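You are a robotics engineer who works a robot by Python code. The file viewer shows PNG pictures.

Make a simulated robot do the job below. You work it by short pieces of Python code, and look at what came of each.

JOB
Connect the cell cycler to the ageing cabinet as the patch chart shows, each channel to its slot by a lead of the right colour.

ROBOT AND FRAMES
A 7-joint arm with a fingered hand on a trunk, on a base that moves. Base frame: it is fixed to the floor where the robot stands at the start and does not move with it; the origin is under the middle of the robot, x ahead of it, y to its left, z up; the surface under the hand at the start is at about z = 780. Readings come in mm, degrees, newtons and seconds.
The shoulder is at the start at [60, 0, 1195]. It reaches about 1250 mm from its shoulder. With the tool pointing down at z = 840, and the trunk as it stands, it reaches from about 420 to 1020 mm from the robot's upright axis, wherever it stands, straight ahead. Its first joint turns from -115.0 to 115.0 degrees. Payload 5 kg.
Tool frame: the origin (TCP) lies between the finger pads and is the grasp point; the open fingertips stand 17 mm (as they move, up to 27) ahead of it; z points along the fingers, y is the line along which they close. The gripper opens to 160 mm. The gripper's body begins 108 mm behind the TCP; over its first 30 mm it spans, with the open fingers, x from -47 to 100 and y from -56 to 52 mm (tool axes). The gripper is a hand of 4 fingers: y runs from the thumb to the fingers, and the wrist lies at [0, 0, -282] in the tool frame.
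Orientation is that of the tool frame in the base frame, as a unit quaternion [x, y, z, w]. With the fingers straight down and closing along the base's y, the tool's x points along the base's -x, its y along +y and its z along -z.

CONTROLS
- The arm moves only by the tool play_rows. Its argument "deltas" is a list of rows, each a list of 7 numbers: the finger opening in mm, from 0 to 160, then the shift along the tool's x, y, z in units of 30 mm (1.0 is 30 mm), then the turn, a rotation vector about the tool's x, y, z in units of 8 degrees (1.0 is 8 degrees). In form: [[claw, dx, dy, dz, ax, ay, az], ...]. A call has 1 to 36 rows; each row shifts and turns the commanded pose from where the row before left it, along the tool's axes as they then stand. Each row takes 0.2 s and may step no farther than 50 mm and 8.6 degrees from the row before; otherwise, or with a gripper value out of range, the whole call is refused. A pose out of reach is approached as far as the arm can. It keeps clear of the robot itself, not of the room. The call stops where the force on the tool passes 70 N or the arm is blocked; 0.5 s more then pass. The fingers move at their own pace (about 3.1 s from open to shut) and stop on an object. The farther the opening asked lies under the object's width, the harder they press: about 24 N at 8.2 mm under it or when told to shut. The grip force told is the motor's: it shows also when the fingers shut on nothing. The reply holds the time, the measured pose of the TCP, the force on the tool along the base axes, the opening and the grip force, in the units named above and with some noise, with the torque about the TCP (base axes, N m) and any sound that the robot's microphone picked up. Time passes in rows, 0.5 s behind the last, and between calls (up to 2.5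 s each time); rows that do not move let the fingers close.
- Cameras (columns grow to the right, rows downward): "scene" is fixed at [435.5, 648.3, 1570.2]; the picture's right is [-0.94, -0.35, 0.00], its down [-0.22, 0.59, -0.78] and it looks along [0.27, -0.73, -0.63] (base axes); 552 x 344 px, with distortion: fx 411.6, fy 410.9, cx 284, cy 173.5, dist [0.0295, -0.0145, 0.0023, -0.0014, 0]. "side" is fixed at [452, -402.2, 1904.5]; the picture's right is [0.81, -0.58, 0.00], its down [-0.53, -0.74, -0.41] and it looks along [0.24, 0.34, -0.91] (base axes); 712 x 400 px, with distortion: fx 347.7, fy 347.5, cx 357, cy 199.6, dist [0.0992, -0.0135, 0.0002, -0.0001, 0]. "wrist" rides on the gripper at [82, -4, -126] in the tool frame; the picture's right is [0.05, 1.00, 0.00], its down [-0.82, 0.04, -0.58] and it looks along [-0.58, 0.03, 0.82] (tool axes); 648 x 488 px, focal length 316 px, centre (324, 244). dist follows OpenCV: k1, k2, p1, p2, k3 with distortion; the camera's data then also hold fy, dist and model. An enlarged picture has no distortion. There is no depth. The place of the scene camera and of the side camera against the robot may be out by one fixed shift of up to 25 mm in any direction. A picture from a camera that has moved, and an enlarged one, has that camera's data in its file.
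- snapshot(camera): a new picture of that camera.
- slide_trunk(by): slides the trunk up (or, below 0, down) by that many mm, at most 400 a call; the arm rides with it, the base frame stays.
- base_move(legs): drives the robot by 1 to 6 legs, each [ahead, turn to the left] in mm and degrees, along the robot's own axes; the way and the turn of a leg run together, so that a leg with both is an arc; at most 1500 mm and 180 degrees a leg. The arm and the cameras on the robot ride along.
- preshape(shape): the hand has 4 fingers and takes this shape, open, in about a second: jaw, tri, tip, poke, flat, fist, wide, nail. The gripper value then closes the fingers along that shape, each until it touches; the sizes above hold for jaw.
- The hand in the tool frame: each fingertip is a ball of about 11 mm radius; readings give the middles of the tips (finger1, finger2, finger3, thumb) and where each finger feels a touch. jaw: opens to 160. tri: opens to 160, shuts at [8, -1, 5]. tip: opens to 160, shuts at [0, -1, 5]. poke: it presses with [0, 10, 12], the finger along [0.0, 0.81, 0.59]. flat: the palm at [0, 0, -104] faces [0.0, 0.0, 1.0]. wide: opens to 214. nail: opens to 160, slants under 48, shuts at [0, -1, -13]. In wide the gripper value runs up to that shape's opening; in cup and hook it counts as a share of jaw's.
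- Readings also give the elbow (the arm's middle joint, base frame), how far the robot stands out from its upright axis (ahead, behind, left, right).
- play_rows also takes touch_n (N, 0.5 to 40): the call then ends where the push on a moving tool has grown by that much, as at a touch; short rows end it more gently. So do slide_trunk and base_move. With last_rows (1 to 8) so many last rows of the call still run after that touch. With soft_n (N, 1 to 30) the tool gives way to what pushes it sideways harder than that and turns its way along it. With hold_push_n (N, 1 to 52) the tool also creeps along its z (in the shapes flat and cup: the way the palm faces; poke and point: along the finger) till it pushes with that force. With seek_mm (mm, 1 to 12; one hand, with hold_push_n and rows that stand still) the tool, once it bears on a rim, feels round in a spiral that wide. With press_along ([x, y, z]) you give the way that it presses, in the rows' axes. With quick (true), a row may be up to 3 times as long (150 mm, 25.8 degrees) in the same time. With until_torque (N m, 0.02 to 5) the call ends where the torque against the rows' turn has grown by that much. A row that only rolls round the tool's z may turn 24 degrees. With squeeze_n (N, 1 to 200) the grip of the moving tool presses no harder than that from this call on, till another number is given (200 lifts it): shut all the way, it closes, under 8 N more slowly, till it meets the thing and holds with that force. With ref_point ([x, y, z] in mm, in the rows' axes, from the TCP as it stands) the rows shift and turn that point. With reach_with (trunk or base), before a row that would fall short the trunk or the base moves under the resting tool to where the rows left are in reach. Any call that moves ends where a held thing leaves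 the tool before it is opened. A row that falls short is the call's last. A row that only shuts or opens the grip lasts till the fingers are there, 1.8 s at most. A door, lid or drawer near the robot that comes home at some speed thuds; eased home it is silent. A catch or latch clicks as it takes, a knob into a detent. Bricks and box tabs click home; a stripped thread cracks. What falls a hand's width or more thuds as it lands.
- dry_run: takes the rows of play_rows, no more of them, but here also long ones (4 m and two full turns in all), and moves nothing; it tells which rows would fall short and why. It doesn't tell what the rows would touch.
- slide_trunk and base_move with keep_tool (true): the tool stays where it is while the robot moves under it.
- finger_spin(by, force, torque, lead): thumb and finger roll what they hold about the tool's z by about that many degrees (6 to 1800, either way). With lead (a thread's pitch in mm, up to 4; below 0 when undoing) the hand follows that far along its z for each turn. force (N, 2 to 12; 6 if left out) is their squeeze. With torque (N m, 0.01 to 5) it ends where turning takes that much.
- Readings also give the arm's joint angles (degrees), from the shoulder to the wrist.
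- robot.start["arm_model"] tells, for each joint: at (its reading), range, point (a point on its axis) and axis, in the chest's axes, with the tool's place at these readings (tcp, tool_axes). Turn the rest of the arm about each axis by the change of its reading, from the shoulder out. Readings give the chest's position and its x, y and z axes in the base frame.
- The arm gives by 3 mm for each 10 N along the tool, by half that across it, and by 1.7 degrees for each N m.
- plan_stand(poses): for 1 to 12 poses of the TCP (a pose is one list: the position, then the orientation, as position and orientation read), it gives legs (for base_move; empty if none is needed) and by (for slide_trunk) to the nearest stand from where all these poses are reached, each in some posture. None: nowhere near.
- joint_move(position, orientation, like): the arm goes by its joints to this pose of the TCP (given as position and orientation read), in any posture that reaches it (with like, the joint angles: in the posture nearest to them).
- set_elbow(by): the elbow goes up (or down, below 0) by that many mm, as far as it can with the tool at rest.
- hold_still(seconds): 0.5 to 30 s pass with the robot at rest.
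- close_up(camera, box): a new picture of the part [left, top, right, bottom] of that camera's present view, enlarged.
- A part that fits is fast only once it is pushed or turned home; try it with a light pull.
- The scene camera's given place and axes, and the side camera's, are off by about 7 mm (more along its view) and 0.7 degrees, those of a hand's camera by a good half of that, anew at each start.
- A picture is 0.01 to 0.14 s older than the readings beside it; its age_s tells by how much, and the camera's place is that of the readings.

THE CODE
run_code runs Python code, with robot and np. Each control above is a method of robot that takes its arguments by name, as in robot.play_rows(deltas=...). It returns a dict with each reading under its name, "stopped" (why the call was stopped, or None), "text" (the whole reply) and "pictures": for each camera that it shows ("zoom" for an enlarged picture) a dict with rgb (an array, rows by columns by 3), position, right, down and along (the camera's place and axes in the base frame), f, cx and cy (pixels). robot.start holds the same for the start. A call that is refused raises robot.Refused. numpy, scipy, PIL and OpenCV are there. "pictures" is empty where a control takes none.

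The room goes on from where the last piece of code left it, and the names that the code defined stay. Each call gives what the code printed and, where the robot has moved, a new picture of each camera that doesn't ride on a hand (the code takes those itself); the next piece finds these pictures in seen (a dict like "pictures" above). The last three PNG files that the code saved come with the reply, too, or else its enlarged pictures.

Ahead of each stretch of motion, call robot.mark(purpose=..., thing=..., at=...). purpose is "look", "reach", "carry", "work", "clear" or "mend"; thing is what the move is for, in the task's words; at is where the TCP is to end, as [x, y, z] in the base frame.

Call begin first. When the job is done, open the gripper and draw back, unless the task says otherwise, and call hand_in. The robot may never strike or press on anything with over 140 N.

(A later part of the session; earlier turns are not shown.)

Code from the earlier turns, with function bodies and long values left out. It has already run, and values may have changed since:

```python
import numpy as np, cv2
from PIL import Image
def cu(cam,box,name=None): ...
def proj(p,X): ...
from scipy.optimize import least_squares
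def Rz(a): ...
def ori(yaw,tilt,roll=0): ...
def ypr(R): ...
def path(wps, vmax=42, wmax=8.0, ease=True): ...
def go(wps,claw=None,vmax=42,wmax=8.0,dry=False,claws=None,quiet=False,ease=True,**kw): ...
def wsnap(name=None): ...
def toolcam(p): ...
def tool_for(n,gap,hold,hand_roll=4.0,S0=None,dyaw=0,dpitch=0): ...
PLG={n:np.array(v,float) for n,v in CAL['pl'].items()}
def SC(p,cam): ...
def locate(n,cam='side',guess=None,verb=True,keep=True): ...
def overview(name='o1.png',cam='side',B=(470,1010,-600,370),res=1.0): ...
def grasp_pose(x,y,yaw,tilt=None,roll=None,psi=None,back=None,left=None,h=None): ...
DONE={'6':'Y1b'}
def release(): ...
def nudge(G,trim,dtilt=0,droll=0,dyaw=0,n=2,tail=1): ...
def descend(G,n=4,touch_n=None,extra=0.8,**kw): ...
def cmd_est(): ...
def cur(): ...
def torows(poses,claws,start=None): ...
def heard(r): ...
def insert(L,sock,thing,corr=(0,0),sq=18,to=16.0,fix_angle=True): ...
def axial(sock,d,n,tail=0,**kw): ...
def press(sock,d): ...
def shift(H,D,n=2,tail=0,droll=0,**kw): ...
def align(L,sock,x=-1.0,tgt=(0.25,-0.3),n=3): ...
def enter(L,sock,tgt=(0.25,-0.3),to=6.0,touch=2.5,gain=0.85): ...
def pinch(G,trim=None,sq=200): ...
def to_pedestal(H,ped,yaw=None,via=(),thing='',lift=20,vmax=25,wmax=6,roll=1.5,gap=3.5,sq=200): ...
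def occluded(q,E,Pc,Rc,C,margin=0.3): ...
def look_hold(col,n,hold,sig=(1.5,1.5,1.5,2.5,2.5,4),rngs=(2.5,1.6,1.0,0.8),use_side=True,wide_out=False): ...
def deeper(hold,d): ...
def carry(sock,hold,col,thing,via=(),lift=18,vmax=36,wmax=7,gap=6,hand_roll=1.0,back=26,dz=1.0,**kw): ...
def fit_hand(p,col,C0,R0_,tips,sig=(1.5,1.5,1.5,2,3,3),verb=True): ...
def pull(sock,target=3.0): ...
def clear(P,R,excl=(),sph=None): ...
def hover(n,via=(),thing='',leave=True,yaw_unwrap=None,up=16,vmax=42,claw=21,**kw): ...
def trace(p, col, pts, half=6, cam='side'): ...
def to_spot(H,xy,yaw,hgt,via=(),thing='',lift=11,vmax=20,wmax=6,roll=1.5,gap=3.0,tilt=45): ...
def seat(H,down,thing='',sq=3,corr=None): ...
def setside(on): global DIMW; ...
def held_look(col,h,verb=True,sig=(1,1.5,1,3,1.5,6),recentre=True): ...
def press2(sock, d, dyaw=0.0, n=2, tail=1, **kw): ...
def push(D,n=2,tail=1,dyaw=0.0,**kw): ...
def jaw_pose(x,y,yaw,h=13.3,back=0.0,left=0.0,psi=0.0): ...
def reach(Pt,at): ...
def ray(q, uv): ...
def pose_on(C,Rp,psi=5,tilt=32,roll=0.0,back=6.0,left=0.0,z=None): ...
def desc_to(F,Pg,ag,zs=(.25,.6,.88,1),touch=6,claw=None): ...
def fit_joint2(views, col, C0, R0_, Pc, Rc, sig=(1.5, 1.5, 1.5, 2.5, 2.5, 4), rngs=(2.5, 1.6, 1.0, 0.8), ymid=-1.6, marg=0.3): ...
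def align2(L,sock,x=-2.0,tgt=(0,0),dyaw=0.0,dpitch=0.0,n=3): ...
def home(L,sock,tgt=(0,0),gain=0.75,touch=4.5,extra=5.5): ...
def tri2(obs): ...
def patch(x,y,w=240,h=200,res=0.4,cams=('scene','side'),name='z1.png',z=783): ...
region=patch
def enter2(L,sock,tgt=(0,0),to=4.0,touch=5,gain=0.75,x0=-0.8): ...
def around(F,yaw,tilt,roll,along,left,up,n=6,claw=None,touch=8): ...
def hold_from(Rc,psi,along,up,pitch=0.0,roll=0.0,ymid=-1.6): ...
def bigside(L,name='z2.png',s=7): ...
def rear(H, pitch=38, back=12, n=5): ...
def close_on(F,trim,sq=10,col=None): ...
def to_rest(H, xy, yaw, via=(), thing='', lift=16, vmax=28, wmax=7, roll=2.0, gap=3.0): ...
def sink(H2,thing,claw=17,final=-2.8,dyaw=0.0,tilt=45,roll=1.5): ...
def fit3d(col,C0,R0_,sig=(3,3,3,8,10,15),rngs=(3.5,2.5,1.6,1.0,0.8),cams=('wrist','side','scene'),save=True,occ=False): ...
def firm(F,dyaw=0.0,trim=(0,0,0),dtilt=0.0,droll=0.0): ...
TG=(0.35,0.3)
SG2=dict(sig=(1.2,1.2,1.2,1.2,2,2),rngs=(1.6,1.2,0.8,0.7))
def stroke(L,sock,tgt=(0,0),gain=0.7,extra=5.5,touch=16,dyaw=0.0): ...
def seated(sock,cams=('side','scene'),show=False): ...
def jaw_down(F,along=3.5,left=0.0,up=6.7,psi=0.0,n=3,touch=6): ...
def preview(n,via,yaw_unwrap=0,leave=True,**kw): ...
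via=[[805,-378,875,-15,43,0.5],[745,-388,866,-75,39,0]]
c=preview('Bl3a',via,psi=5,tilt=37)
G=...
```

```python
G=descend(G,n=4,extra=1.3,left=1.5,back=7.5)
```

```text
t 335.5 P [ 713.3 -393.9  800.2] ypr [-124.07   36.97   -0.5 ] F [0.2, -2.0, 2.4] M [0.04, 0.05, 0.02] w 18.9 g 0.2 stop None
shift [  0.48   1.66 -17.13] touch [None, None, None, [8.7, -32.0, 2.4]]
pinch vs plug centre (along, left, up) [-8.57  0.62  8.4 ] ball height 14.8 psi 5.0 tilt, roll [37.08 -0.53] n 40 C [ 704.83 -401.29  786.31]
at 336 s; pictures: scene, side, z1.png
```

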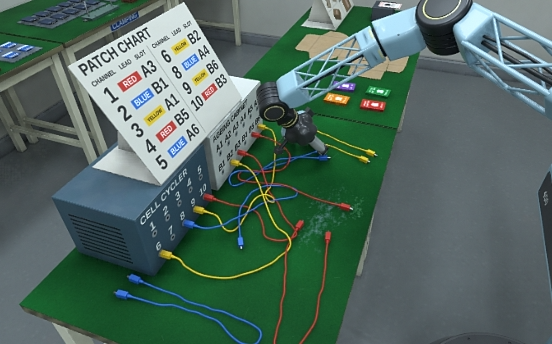

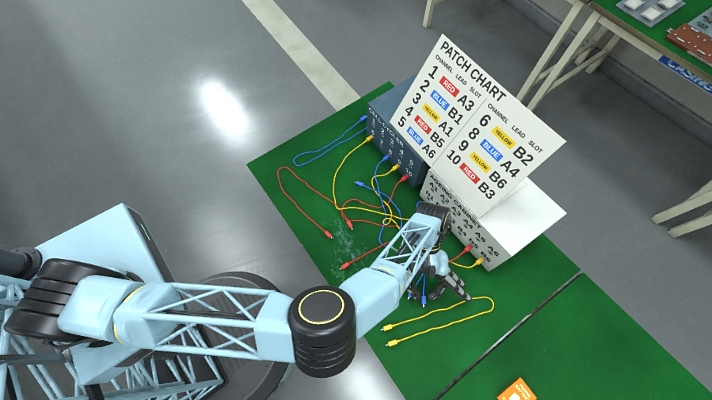

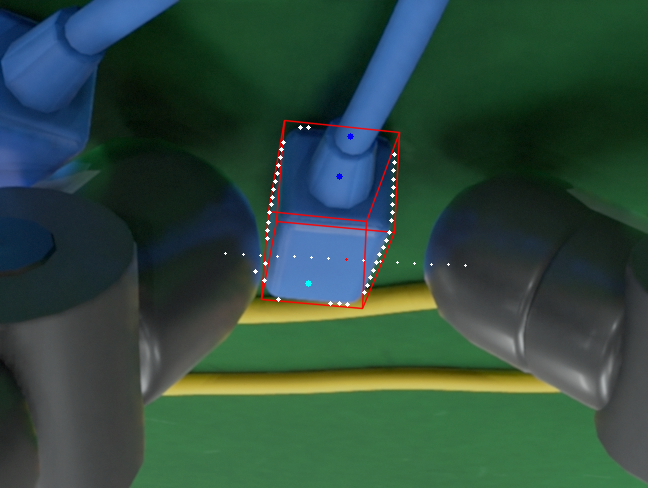

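```python
H=pinch(G,(2.2,1.3,-1.5),sq=10)
Image.open('z1.png').save('z2.png')
Fp=fit3d('B',[686.0,-364.0,786.3],Rz(-159),sig=(2,2,0.7,5,0.5,0.5),cams=('wrist',))
```

```text
t 337.6 P [ 714.7 -394.3  799.9] ypr [-123.87   36.86   -0.24] F [1.7, 1.4, 6.6] M [-0.06, -0.24, 0.04] w 8.8 g 10.2 stop None
[[30.2, 118.9, -10.2], [0.3, 11.0, 5.6], [-29.9, 110.9, -4.1], [-0.1, -18.6, 3.4]] [[35.9, 118.5, -3.5], [0.5, 3.5, 5.8], None, [3.6, -14.1, 10.9]]
held: pinch vs plug [-6.27  3.28  7.33] plug ypr [-127.65   -0.27    6.49] psi 3.7 edge offsets thumb/finger 1.76 0.18 n 27
C [ 685.75 -363.    785.76] ypr [-157.56    0.22    0.04] edges [40] fit [-0.13 -1.03 -0.54  1.44  0.22  0.04]
at 338 s; pictures: scene, side, z2.png, z1.png
```

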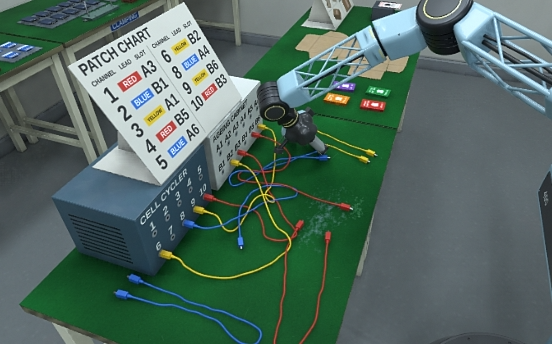

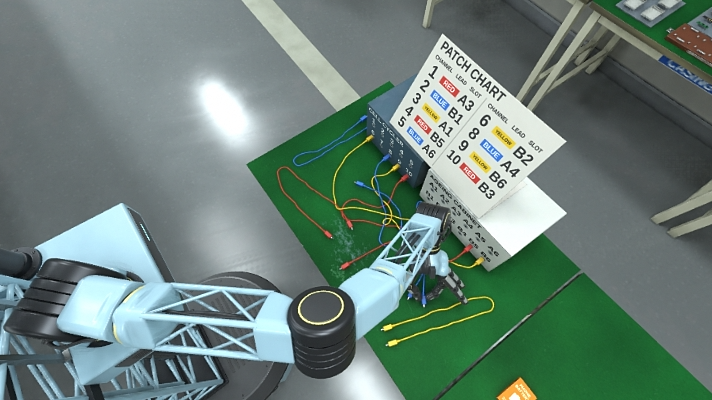

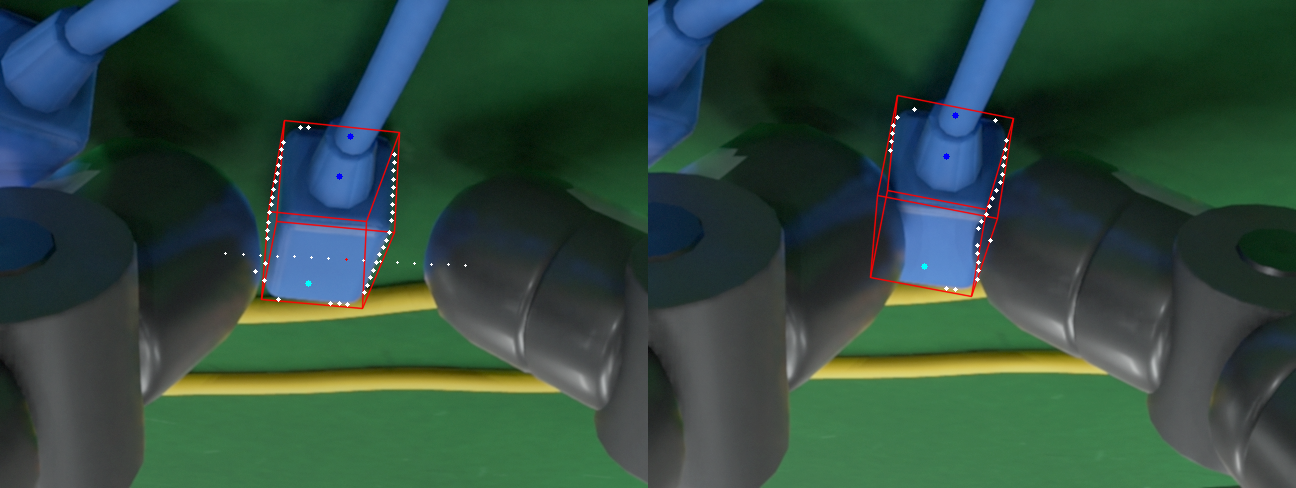

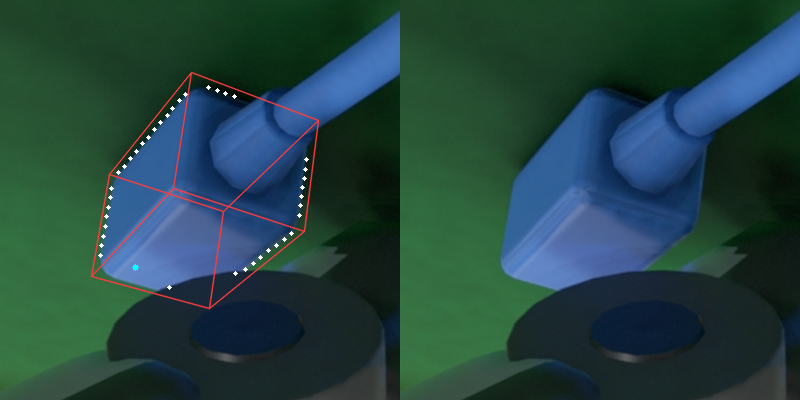

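```python
th='blue lead, plug for slot A6'
H2=to_rest(H,[686.3,-362.8],-159,(),th,lift=17,vmax=20)
if H2:
    Image.fromarray(np.hstack([H2['im'],H2['raw']])).save('z2.png')
    if abs(H2['d'][2]-7.6)<2.5 and np.linalg.norm(H2['pt'][:2]-H2['xy'])<7: F=sink(H2,th,roll=2.8,final=-3.2)
```

```text
t 339.7 P [ 688.6 -364.4  812.8] ypr [-155.59   36.46    2.2 ] F [-0.4, -0.5, 0.3] M [-0.01, 0.0, 0.0] w 7.9 g 4.8 stop None
8 [ 690.84 -364.27  814.26] [[30.4, 97.7, 2.7], [0.3, 13.0, 5.8], [-30.6, 96.3, 4.2], [-0.1, -18.6, 3.4]] [None, [0.8, 4.5, 7.9], None, [0.9, -9.1, 7.0]]
held: pinch vs plug [-5.76  2.72  7.79] plug ypr [-158.55   -0.38    7.19] psi 3.0 edge offsets thumb/finger 2.02 0.85 n 23
pinch point [ 683.85 -362.45  800.18] error [-2.45  0.35]
t 341.3 P [ 693.2 -361.5  805.9] ypr [-155.45   44.58    2.7 ] F [0.6, 0.3, -0.2] M [-0.02, 0.01, -0.05] w 15.5 g 0.1 stop None
[[29.8, 103.9, 0.8], [0.0, 18.5, 6.6], [-30.2, 105.1, -1.0], [0.5, -23.1, 3.9]] None
C [ 680.27 -367.97  800.27] ypr [-155.8    -2.56  -17.24] edges [37] fit [  2.     2.61   0.83   2.74  -2.56 -17.24]
pinch vs plug [-8.88 -1.25  1.63] psi 0.4
at 342 s; pictures: scene, side, z2.png, z1.png
```

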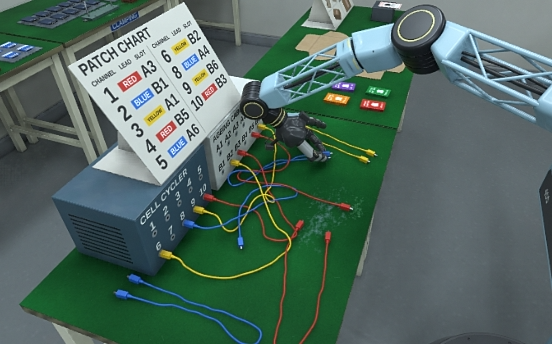

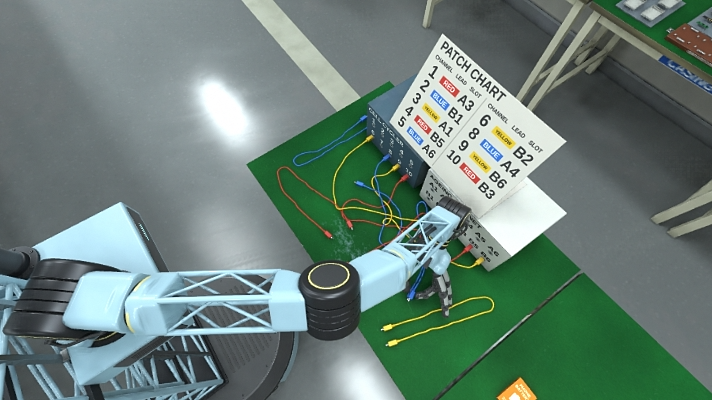

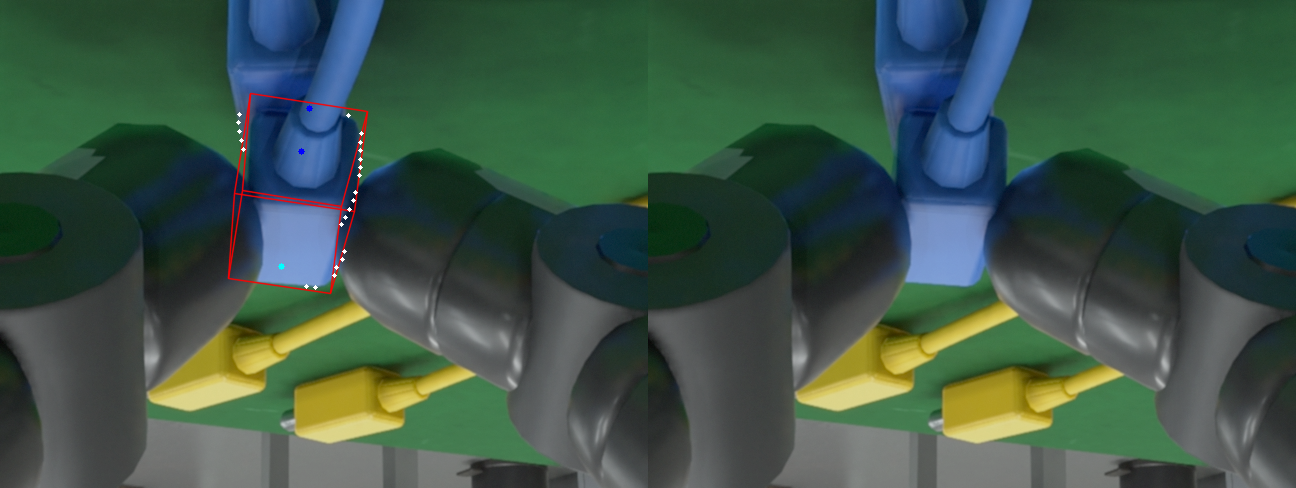

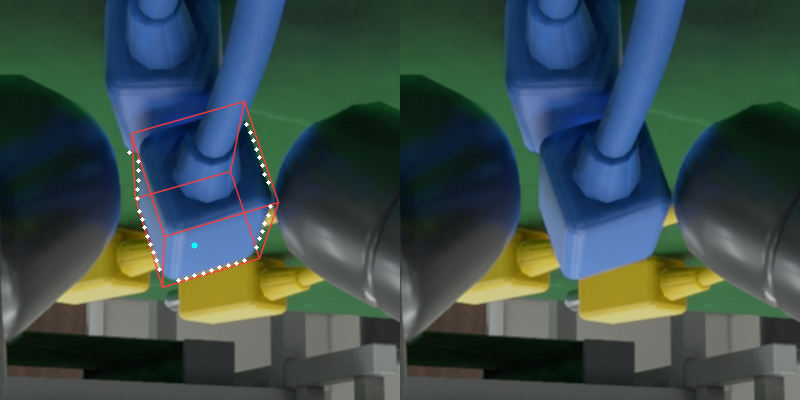

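```python
hold=firm(F,5.0,(1.2,0,0))
```

```text
t 343.1 P [ 692.5 -362.4  806.7] ypr [-150.44   44.65    2.45] F [-0.1, 0.3, 0.8] M [-0.02, 0.01, 0.01] w 7.9 g 24.1 stop None
[[30.1, 110.1, -3.8], [-0.1, 12.7, 6.6], [-30.0, 108.5, -2.5], [0.4, -17.0, 3.3]] [None, [0.0, 6.7, 5.5], None, [-0.4, -6.8, 5.5]]
at 343 s; pictures: scene, side, z2.png
```

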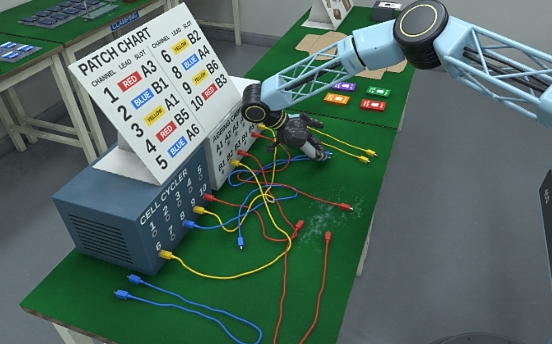

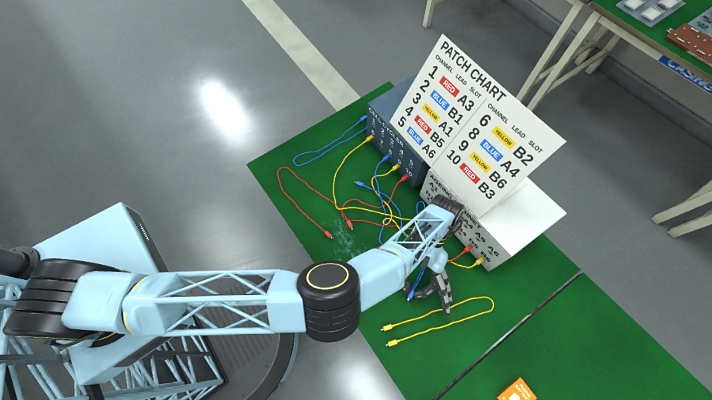

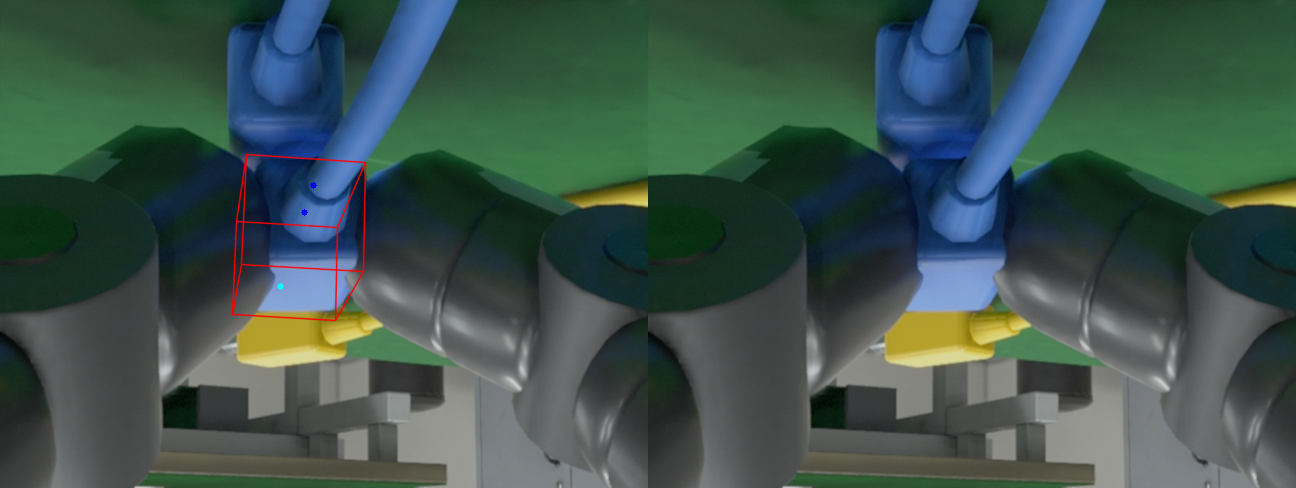

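```python
P,R,a=cur()
robot.mark(purpose='carry',thing='blue lead, plug to slot A6 (drawing its loop clear of B1)',at=[625,-402,850])
r=go([[*(P+[-4,-2,18]),*a],[625,-402,850,-125,45,1.5]],vmax=24,wmax=7); print(r.get('touch'))
region(800,-270,w=330,h=280,name='z1.png')
```

```text
t 344.9 P [ 623.6 -404.2  851. ] ypr [-125.17   45.22    1.68] F [0.6, 1.1, -0.3] M [0.03, 0.02, 0.01] w 7.8 g 24.4 stop None
[None, [0.0, 6.2, 5.0], None, [0.1, -7.2, 5.0]]
at 345 s; pictures: scene, side, z1.png
```

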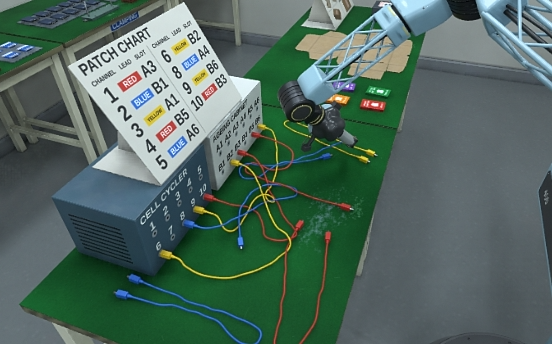

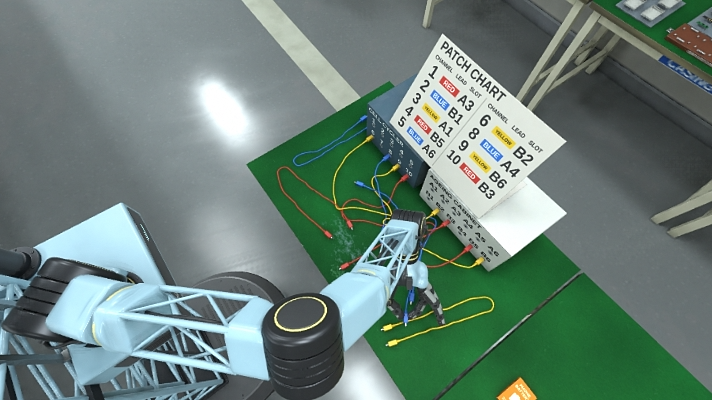

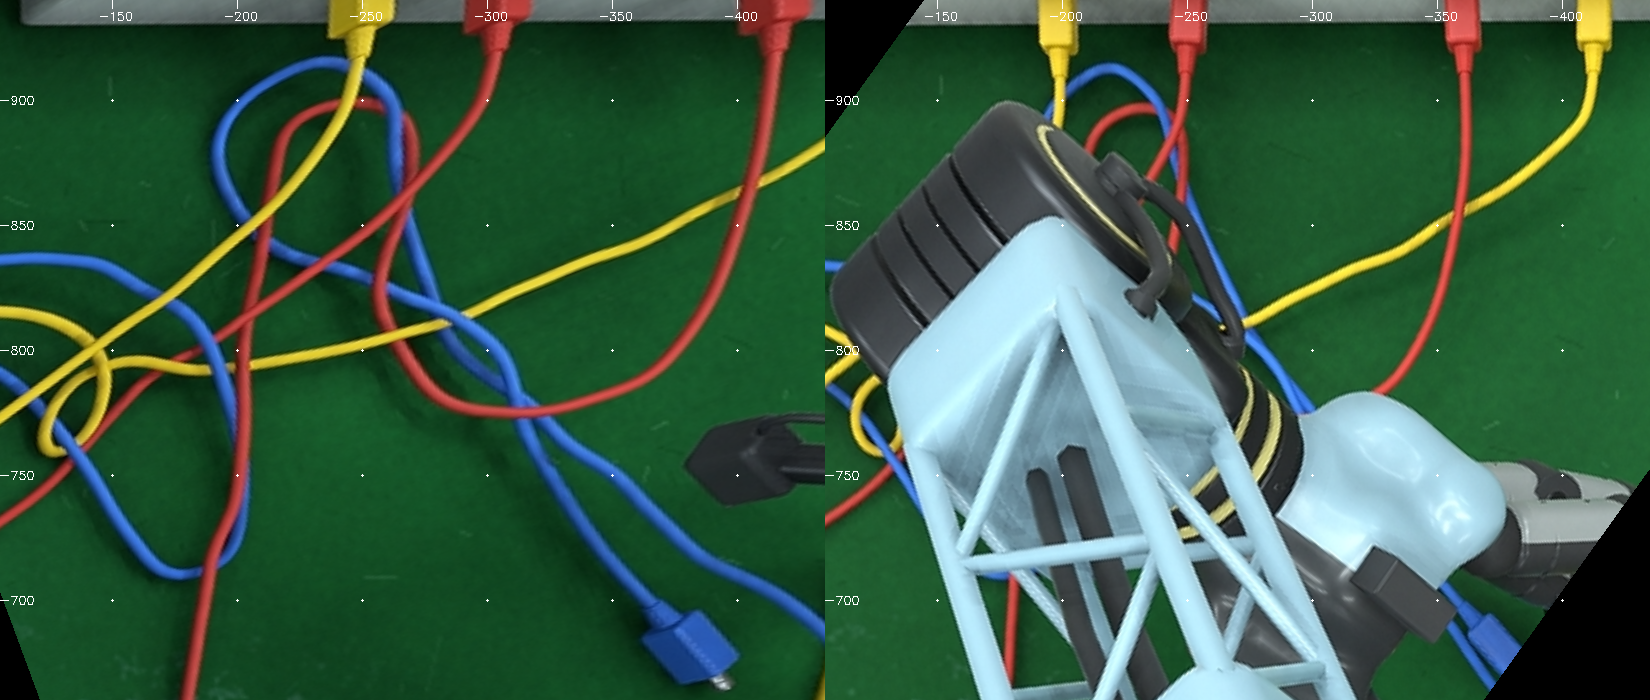

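```python
wp=wsnap(); Pc,Rc=toolcam(wp)
hold1=hold_from(Rc,4.5,-6.0,2.2,-0.5,1.0,ymid=-1.8)
Pt,Rt=tool_for('A6',7,hold1,hand_roll=1.0); at=ypr(Rt); Pt=Pt+[0,0,1.0]; print(Pt,at)
wps=[[665,-418,878,-80,45,1.4],[775,-418,897,-20,45,1.1],[*(Pt+[-20,0,1]),*at],[*Pt,*at]]
print(go(wps,dry=True,vmax=36,wmax=7)); print(min(clear(p_,R_,['Bl3a'])[0] for p_,R_ in path(wps,36,7)))
robot.mark(purpose='carry',thing='blue lead, plug to slot A6',at=[float(x) for x in Pt])
r=go(wps,vmax=36,wmax=7); print(r['fingertips'],r.get('touch'))
L=look_hold('B','A6',hold1,sig=(2,2,2,3,3,4)); bigside(L)
```

```text
[ 891.56 -412.32  897.76] [ 4.86 44.73  1.  ]
('every row is in reach\nfingertips at the last pose, as now bent (base frame): [[864.0, -312.0, 876.0], [895.0, -396.0, 894.0], [909.0, -314.0, 917.0], [897.0, -426.0, 895.0]]', 22)
(20.7, 'cabinet', 0)
t 350.1 P [ 891.1 -409.2  900.4] ypr [ 5.06 44.76  1.14] F [-0.2, -0.6, -0.3] M [0.0, 0.01, 0.02] w 7.8 g 24.5 stop None
[[29.7, 98.4, 2.4], [-0.1, 12.7, 6.6], [-30.2, 93.9, 5.5], [0.4, -17.0, 3.3]] [None, [0.1, 5.6, 4.8], None, [-0.2, -6.8, 5.3]]
sockets ['A4', 'B4'] ['A5', 'A6'] edges [9, 17] fit [-0.06  0.03  0.32  0.39 -2.41 -2.81]
plug ypr [ 0.87 -2.43 -2.39] hand [ 4.98 44.76  1.09] pinch vs plug [-5.84 -0.29  2.11] TIP-SOCKET [-6.69  3.54  4.47] sd 0.48 0.24
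at 350 s; pictures: scene, side, z1.png, z2.png
```

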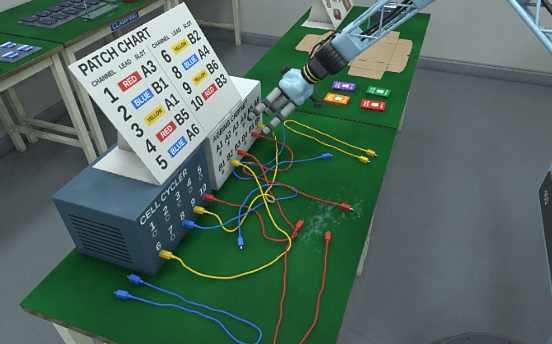

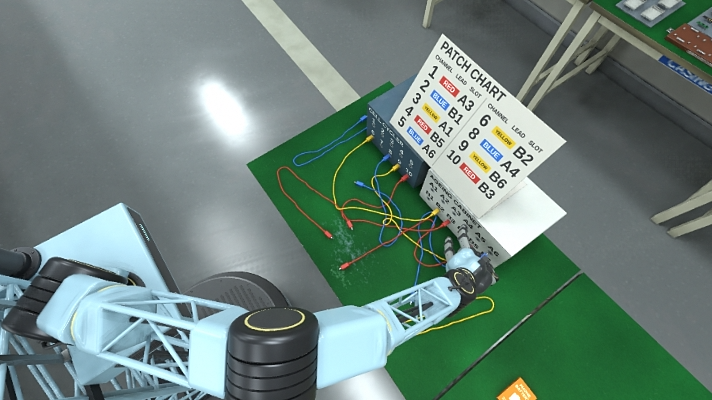

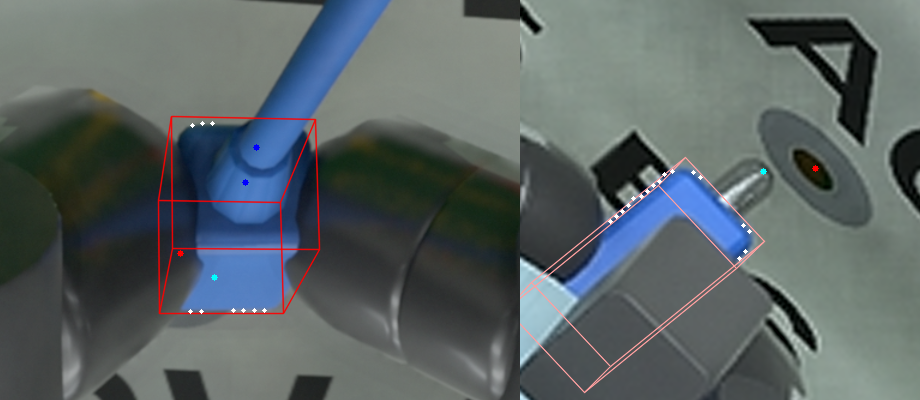

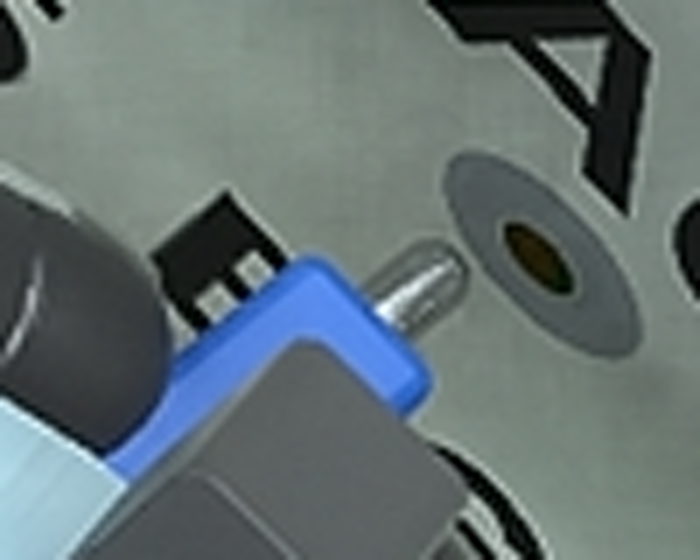

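```python
robot.mark(purpose='work',thing='blue plug into slot A6',at=[float(x) for x in L['Pc']+[17,-3,-4]])
align2(L,'A6',x=-3,tgt=TG,dyaw=2.0,dpitch=1.0,n=3)
L=look_hold('B','A6',L['hold'],**SG2); bigside(L)
```

```text
t 351.3 P [ 896.  -414.   894.8] ypr [ 6.88 43.82  0.82] F [-0.1, -0.1, 0.4] M [0.03, 0.01, 0.01] w 8.7 g 24.1 stop None
sockets ['A4', 'B4'] ['A5', 'A6'] edges [8, 14] fit [ 0.16  0.11  0.04 -0.04 -0.34 -0.78]
plug ypr [ 2.69 -1.89 -3.44] hand [ 6.8  43.85  0.88] pinch vs plug [-5.98 -0.44  2.1 ] TIP-SOCKET [-2.08  0.55 -1.19] sd 0.37 0.22
at 352 s; pictures: scene, side, z1.png, z2.png
```

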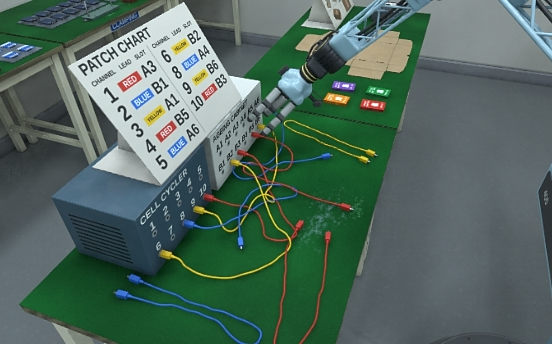

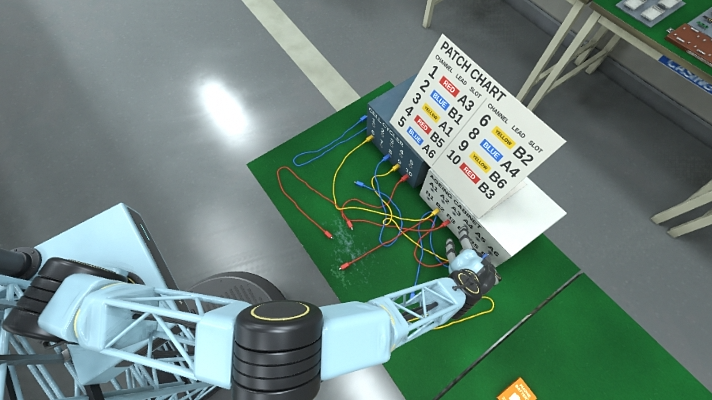

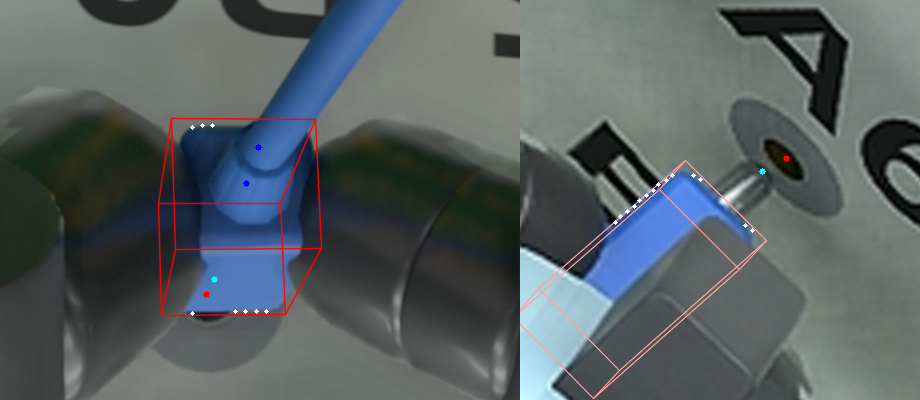

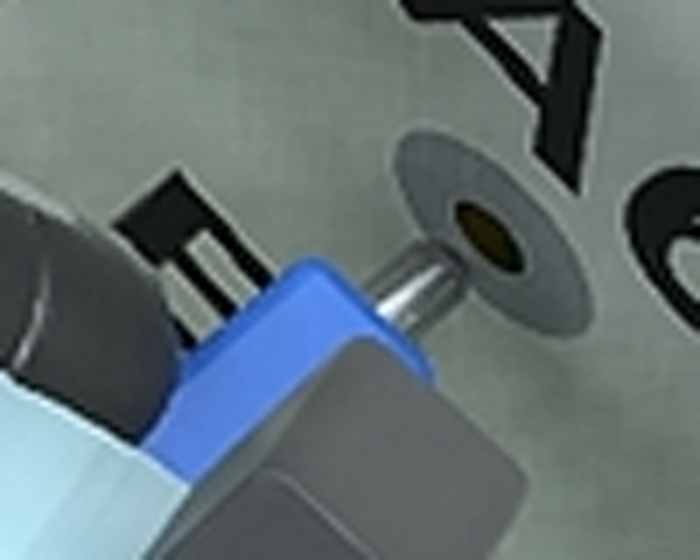

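```python
r=stroke(L,'A6',tgt=TG,gain=0.8)
if heard(r): print('pull',pull('A6',4.0))
L2=look_hold('B','A6',L['hold'],**SG2); bigside(L2)
```

```text
t 354.0 P [ 908.1 -413.1  895.2] ypr [ 7.07 43.73  0.99] F [-10.9, 0.4, 1.2] M [0.02, -0.04, 0.09] w 8.8 g 23.8 stop None
['heard: snap'] [None, [0.6, 5.9, 5.8], [-37.5, 93.4, 10.3], [0.3, -7.1, 3.8]]
t 355.1 P [ 907.8 -411.9  897.2] ypr [ 6.88 43.93  0.81] F [5.2, -1.3, 0.6] M [-0.01, -0.05, -0.05] w 8.6 g 24.2 stop None
[] [5.34, -1.31, -0.46] [None, [-0.7, 5.8, 5.3], None, [-0.4, -7.2, 4.9]]
pull 5.34
sockets ['A4', 'B4'] ['A5', 'B4'] edges [8, 13] fit [ 0.07 -0.28  0.12 -0.5   0.16 -0.69]
plug ypr [ 2.28 -1.68 -4.09] hand [ 6.91 43.78  0.91] pinch vs plug [-6.06 -0.23  1.97] TIP-SOCKET [9.72 0.72 0.42] sd 0.39 0.22
at 355 s; pictures: scene, side, z1.png, z2.png
```

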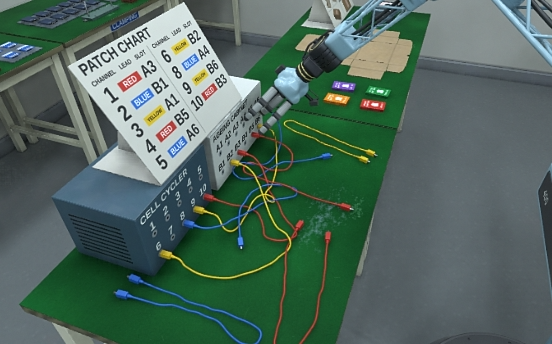

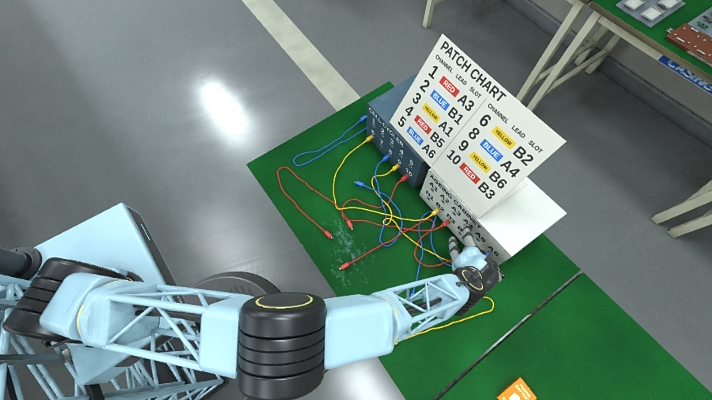

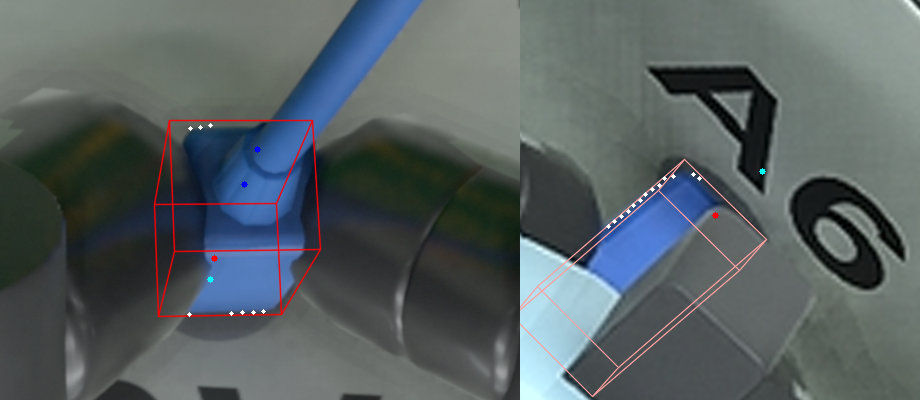

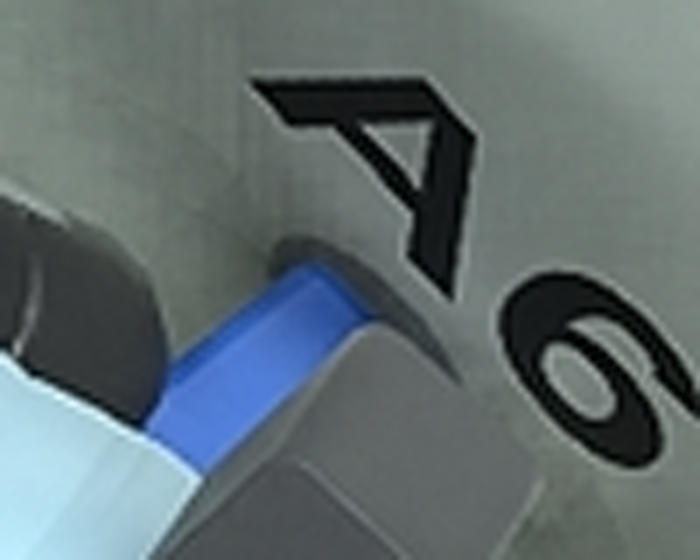

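```python
release(); DONE['A6']='Bl3a'; PLG.pop('Bl3a')
for n in ['R3a','R1a','R1b','Bl2a']: locate(n)
locate('Bl3b',cam='scene',guess=[681,-380,-143])
for n in ['Y3a','Y3b']: locate(n,cam='scene')
im=overview('o1.png','side'); im=overview('o2.png','scene'); region(760,-40,w=340,h=280,name='z1.png')
```

```text
t 357.0 P [ 907.6 -413.6  896.2] ypr [ 6.92 43.68  0.93] F [-0.4, -0.2, 0.3] M [0.05, 0.0, -0.01] w 20.9 g 0.1 stop None
R3a side [ 564.4  -171.27  174.65] moved [-1.28  0.04 -2.32] n 54 res 0.12
R1a side [660.82 -61.53 -97.58] moved [-0.17 -0.14  0.32] n 52 res 0.13
R1b side [579.86 -49.3  -78.45] moved [0.   0.15 0.36] n 54 res 0.2
Bl2a side [780.87  44.78 120.56] moved [0.08 0.23 0.73] n 56 res 0.09
Bl3b scene [ 679.77 -375.99 -142.83] moved [ -6.22 -10.8   16.27] n 57 res 0.09
Y3a scene [ 563.66 -399.82  161.45] moved [ 0.11  0.19 -0.22] n 58 res 0.14
Y3b scene [ 549.83 -441.68  161.81] moved [-0.02  0.02  0.32] n 57 res 0.12
at 357 s; pictures: scene, side, o1.png, o2.png, z1.png
```

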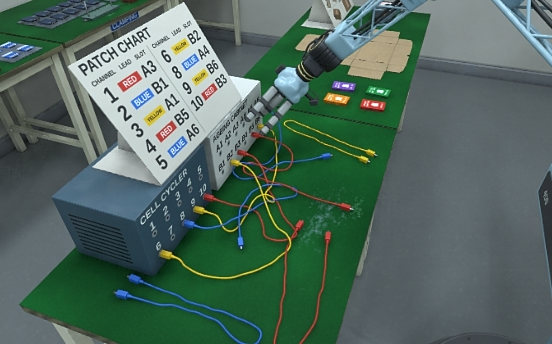

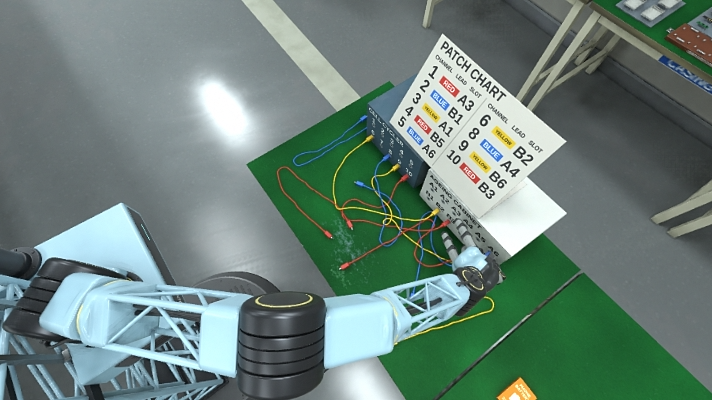

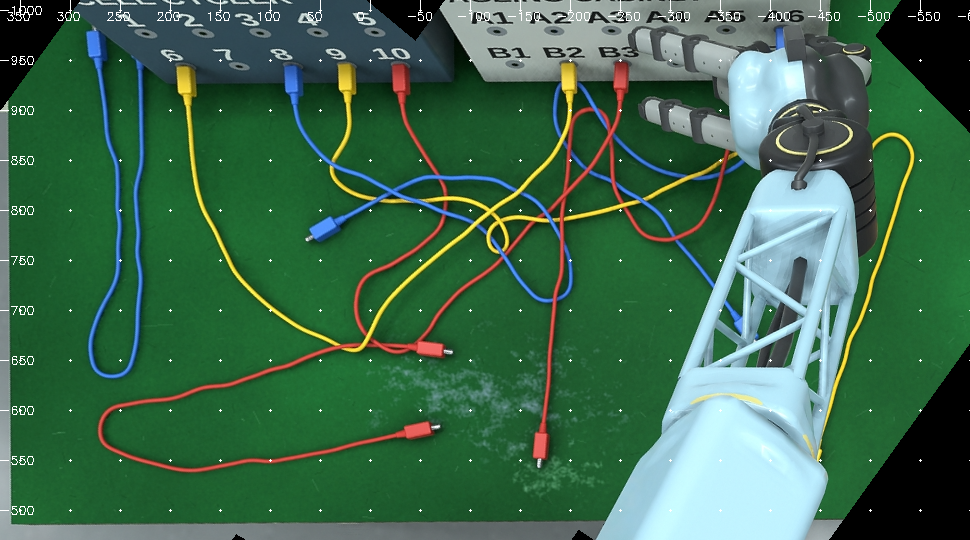

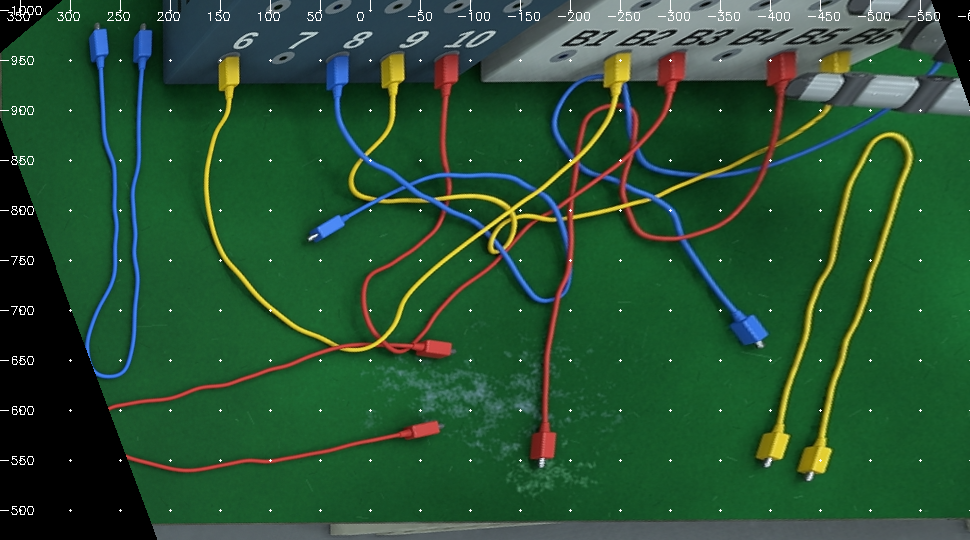

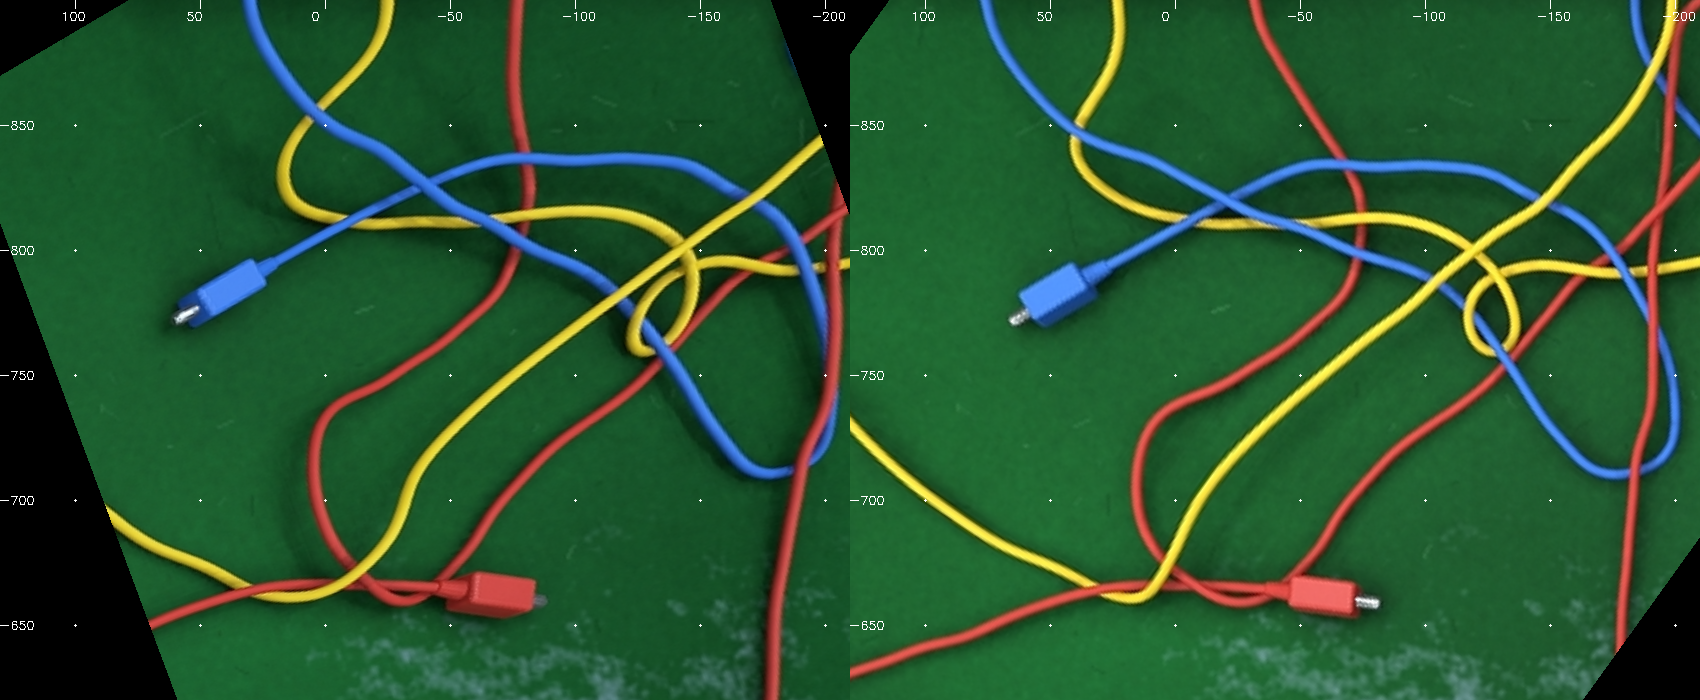

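```python
qs_=SC(robot.start['pictures']['scene'],'scene'); qd_=SC(robot.start['pictures']['side'],'side')
def tri_(uvs,uvd,X0):
    f=least_squares(lambda X:np.concatenate([proj(qs_,X)-uvs,proj(qd_,X)-uvd]),X0); return f.x,f.cost
for a_,b_ in (((68,66),(443,34)),((183,3),(545,113)),((245,95),(479,216)),((160,186),(393,134))): print(tri_(np.array(a_,float),np.array(b_,float),np.array([950,0,1050.])))
P,R,a=cur()
Pg,ag=grasp_pose(*PLG['Bl2a'],psi=2,tilt=33)
ps=[(np.array([800,-250,905.]),ori(40,40,0)),(Pg+[0,0,30],ori(*ag)),(Pg,ori(*ag)),(np.array([730,0,830.]),ori(160,35,1)),(np.array([668,-60,812.]),ori(194,35,2)),(np.array([668,-60,806.]),ori(197,45,2)),
    (np.array([700,-130,870.]),ori(130,45,2)),(np.array([770,-240,895.]),ori(60,45,2)),(np.array([893,-308,897.]),ori(7,45,1))]
print(robot.dry_run(deltas=torows(ps,[21]*len(ps),(P,R)))['text'])
```

```text
(array([1088.35,   93.66, 1235.66]), np.float64(0.0007842253253711152))
(array([1060.04, -258.57, 1266.73]), np.float64(58.65800709432985))
(array([ 928.72, -320.59,  991.57]), np.float64(3.701134530151487))
(array([953.19,  74.72, 944.12]), np.float64(20.290653986059514))
every row is in reach
fingertips at the last pose, as now bent (base frame): [[845.0, -189.0, 888.0], [893.0, -287.0, 893.0], [888.0, -185.0, 929.0], [897.0, -330.0, 893.0]]
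at 357 s; pictures: scene, side
```

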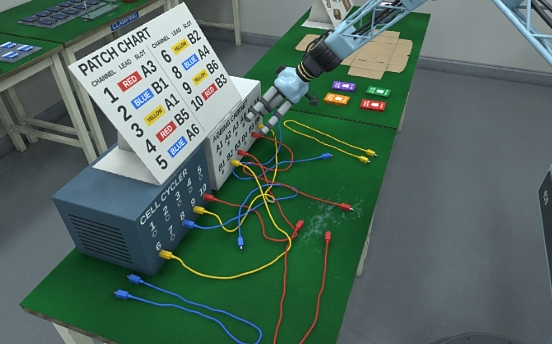

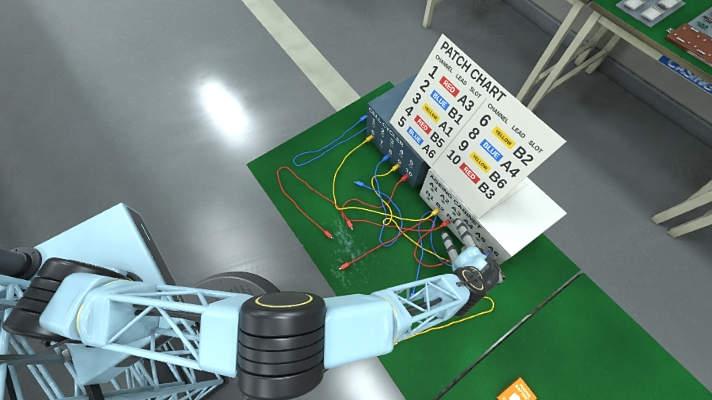

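```python
p1=cu('scene',[130,70,290,200]); p2=cu('side',[380,110,540,230])
Image.fromarray(p1['rgb']).resize((p1['rgb'].shape[1]*2,p1['rgb'].shape[0]*2),Image.BICUBIC).save('z1.png'); Image.fromarray(p2['rgb']).resize((p2['rgb'].shape[1]*2,p2['rgb'].shape[0]*2),Image.BICUBIC).save('z2.png'); print(p1['rgb'].shape,p2['rgb'].shape)
print(robot.start['arm_model'])
```

```text
(347, 552, 3) (398, 712, 3)
{'at': [21.13, 17.44, 24.11, 109.93, -8.6, 54.37, -82.98], 'range': [[-112.0, 112.0], [-18.0, 155.0], [-147.0, 147.0], [2.0, 147.0], [-164.0, 164.0], [-115.0, 115.0], [-172.0, 172.0]], 'point': [[59.9, -0.1, -99.9], [59.9, -0.1, 0.1], [101.8, -16.2, 143.0], [240.9, -51.1, 464.5], [385.3, -39.7, 413.4], [638.1, -8.4, 230.9], [638.1, -8.3, 160.9]], 'axis': [[0.0001, 0.0, -1.0], [0.3605, 0.9328, 0.0001], [0.2794, -0.1081, 0.9541], [-0.0346, 0.9919, 0.1225], [0.8068, 0.1, -0.5823], [-0.1224, 0.9925, 0.0009], [0.0001, 0.0009, -1.0]], 'slides': [False, False, False, False, False, False, False], 'tcp': [638.2, -8.1, -50.8], 'tool_axes': [[-1.0, -0.0001, -0.0001], [-0.0001, 1.0, 0.0009], [0.0001, 0.0009, -1.0]]}
at 357 s; pictures: z1.png, z2.png
```

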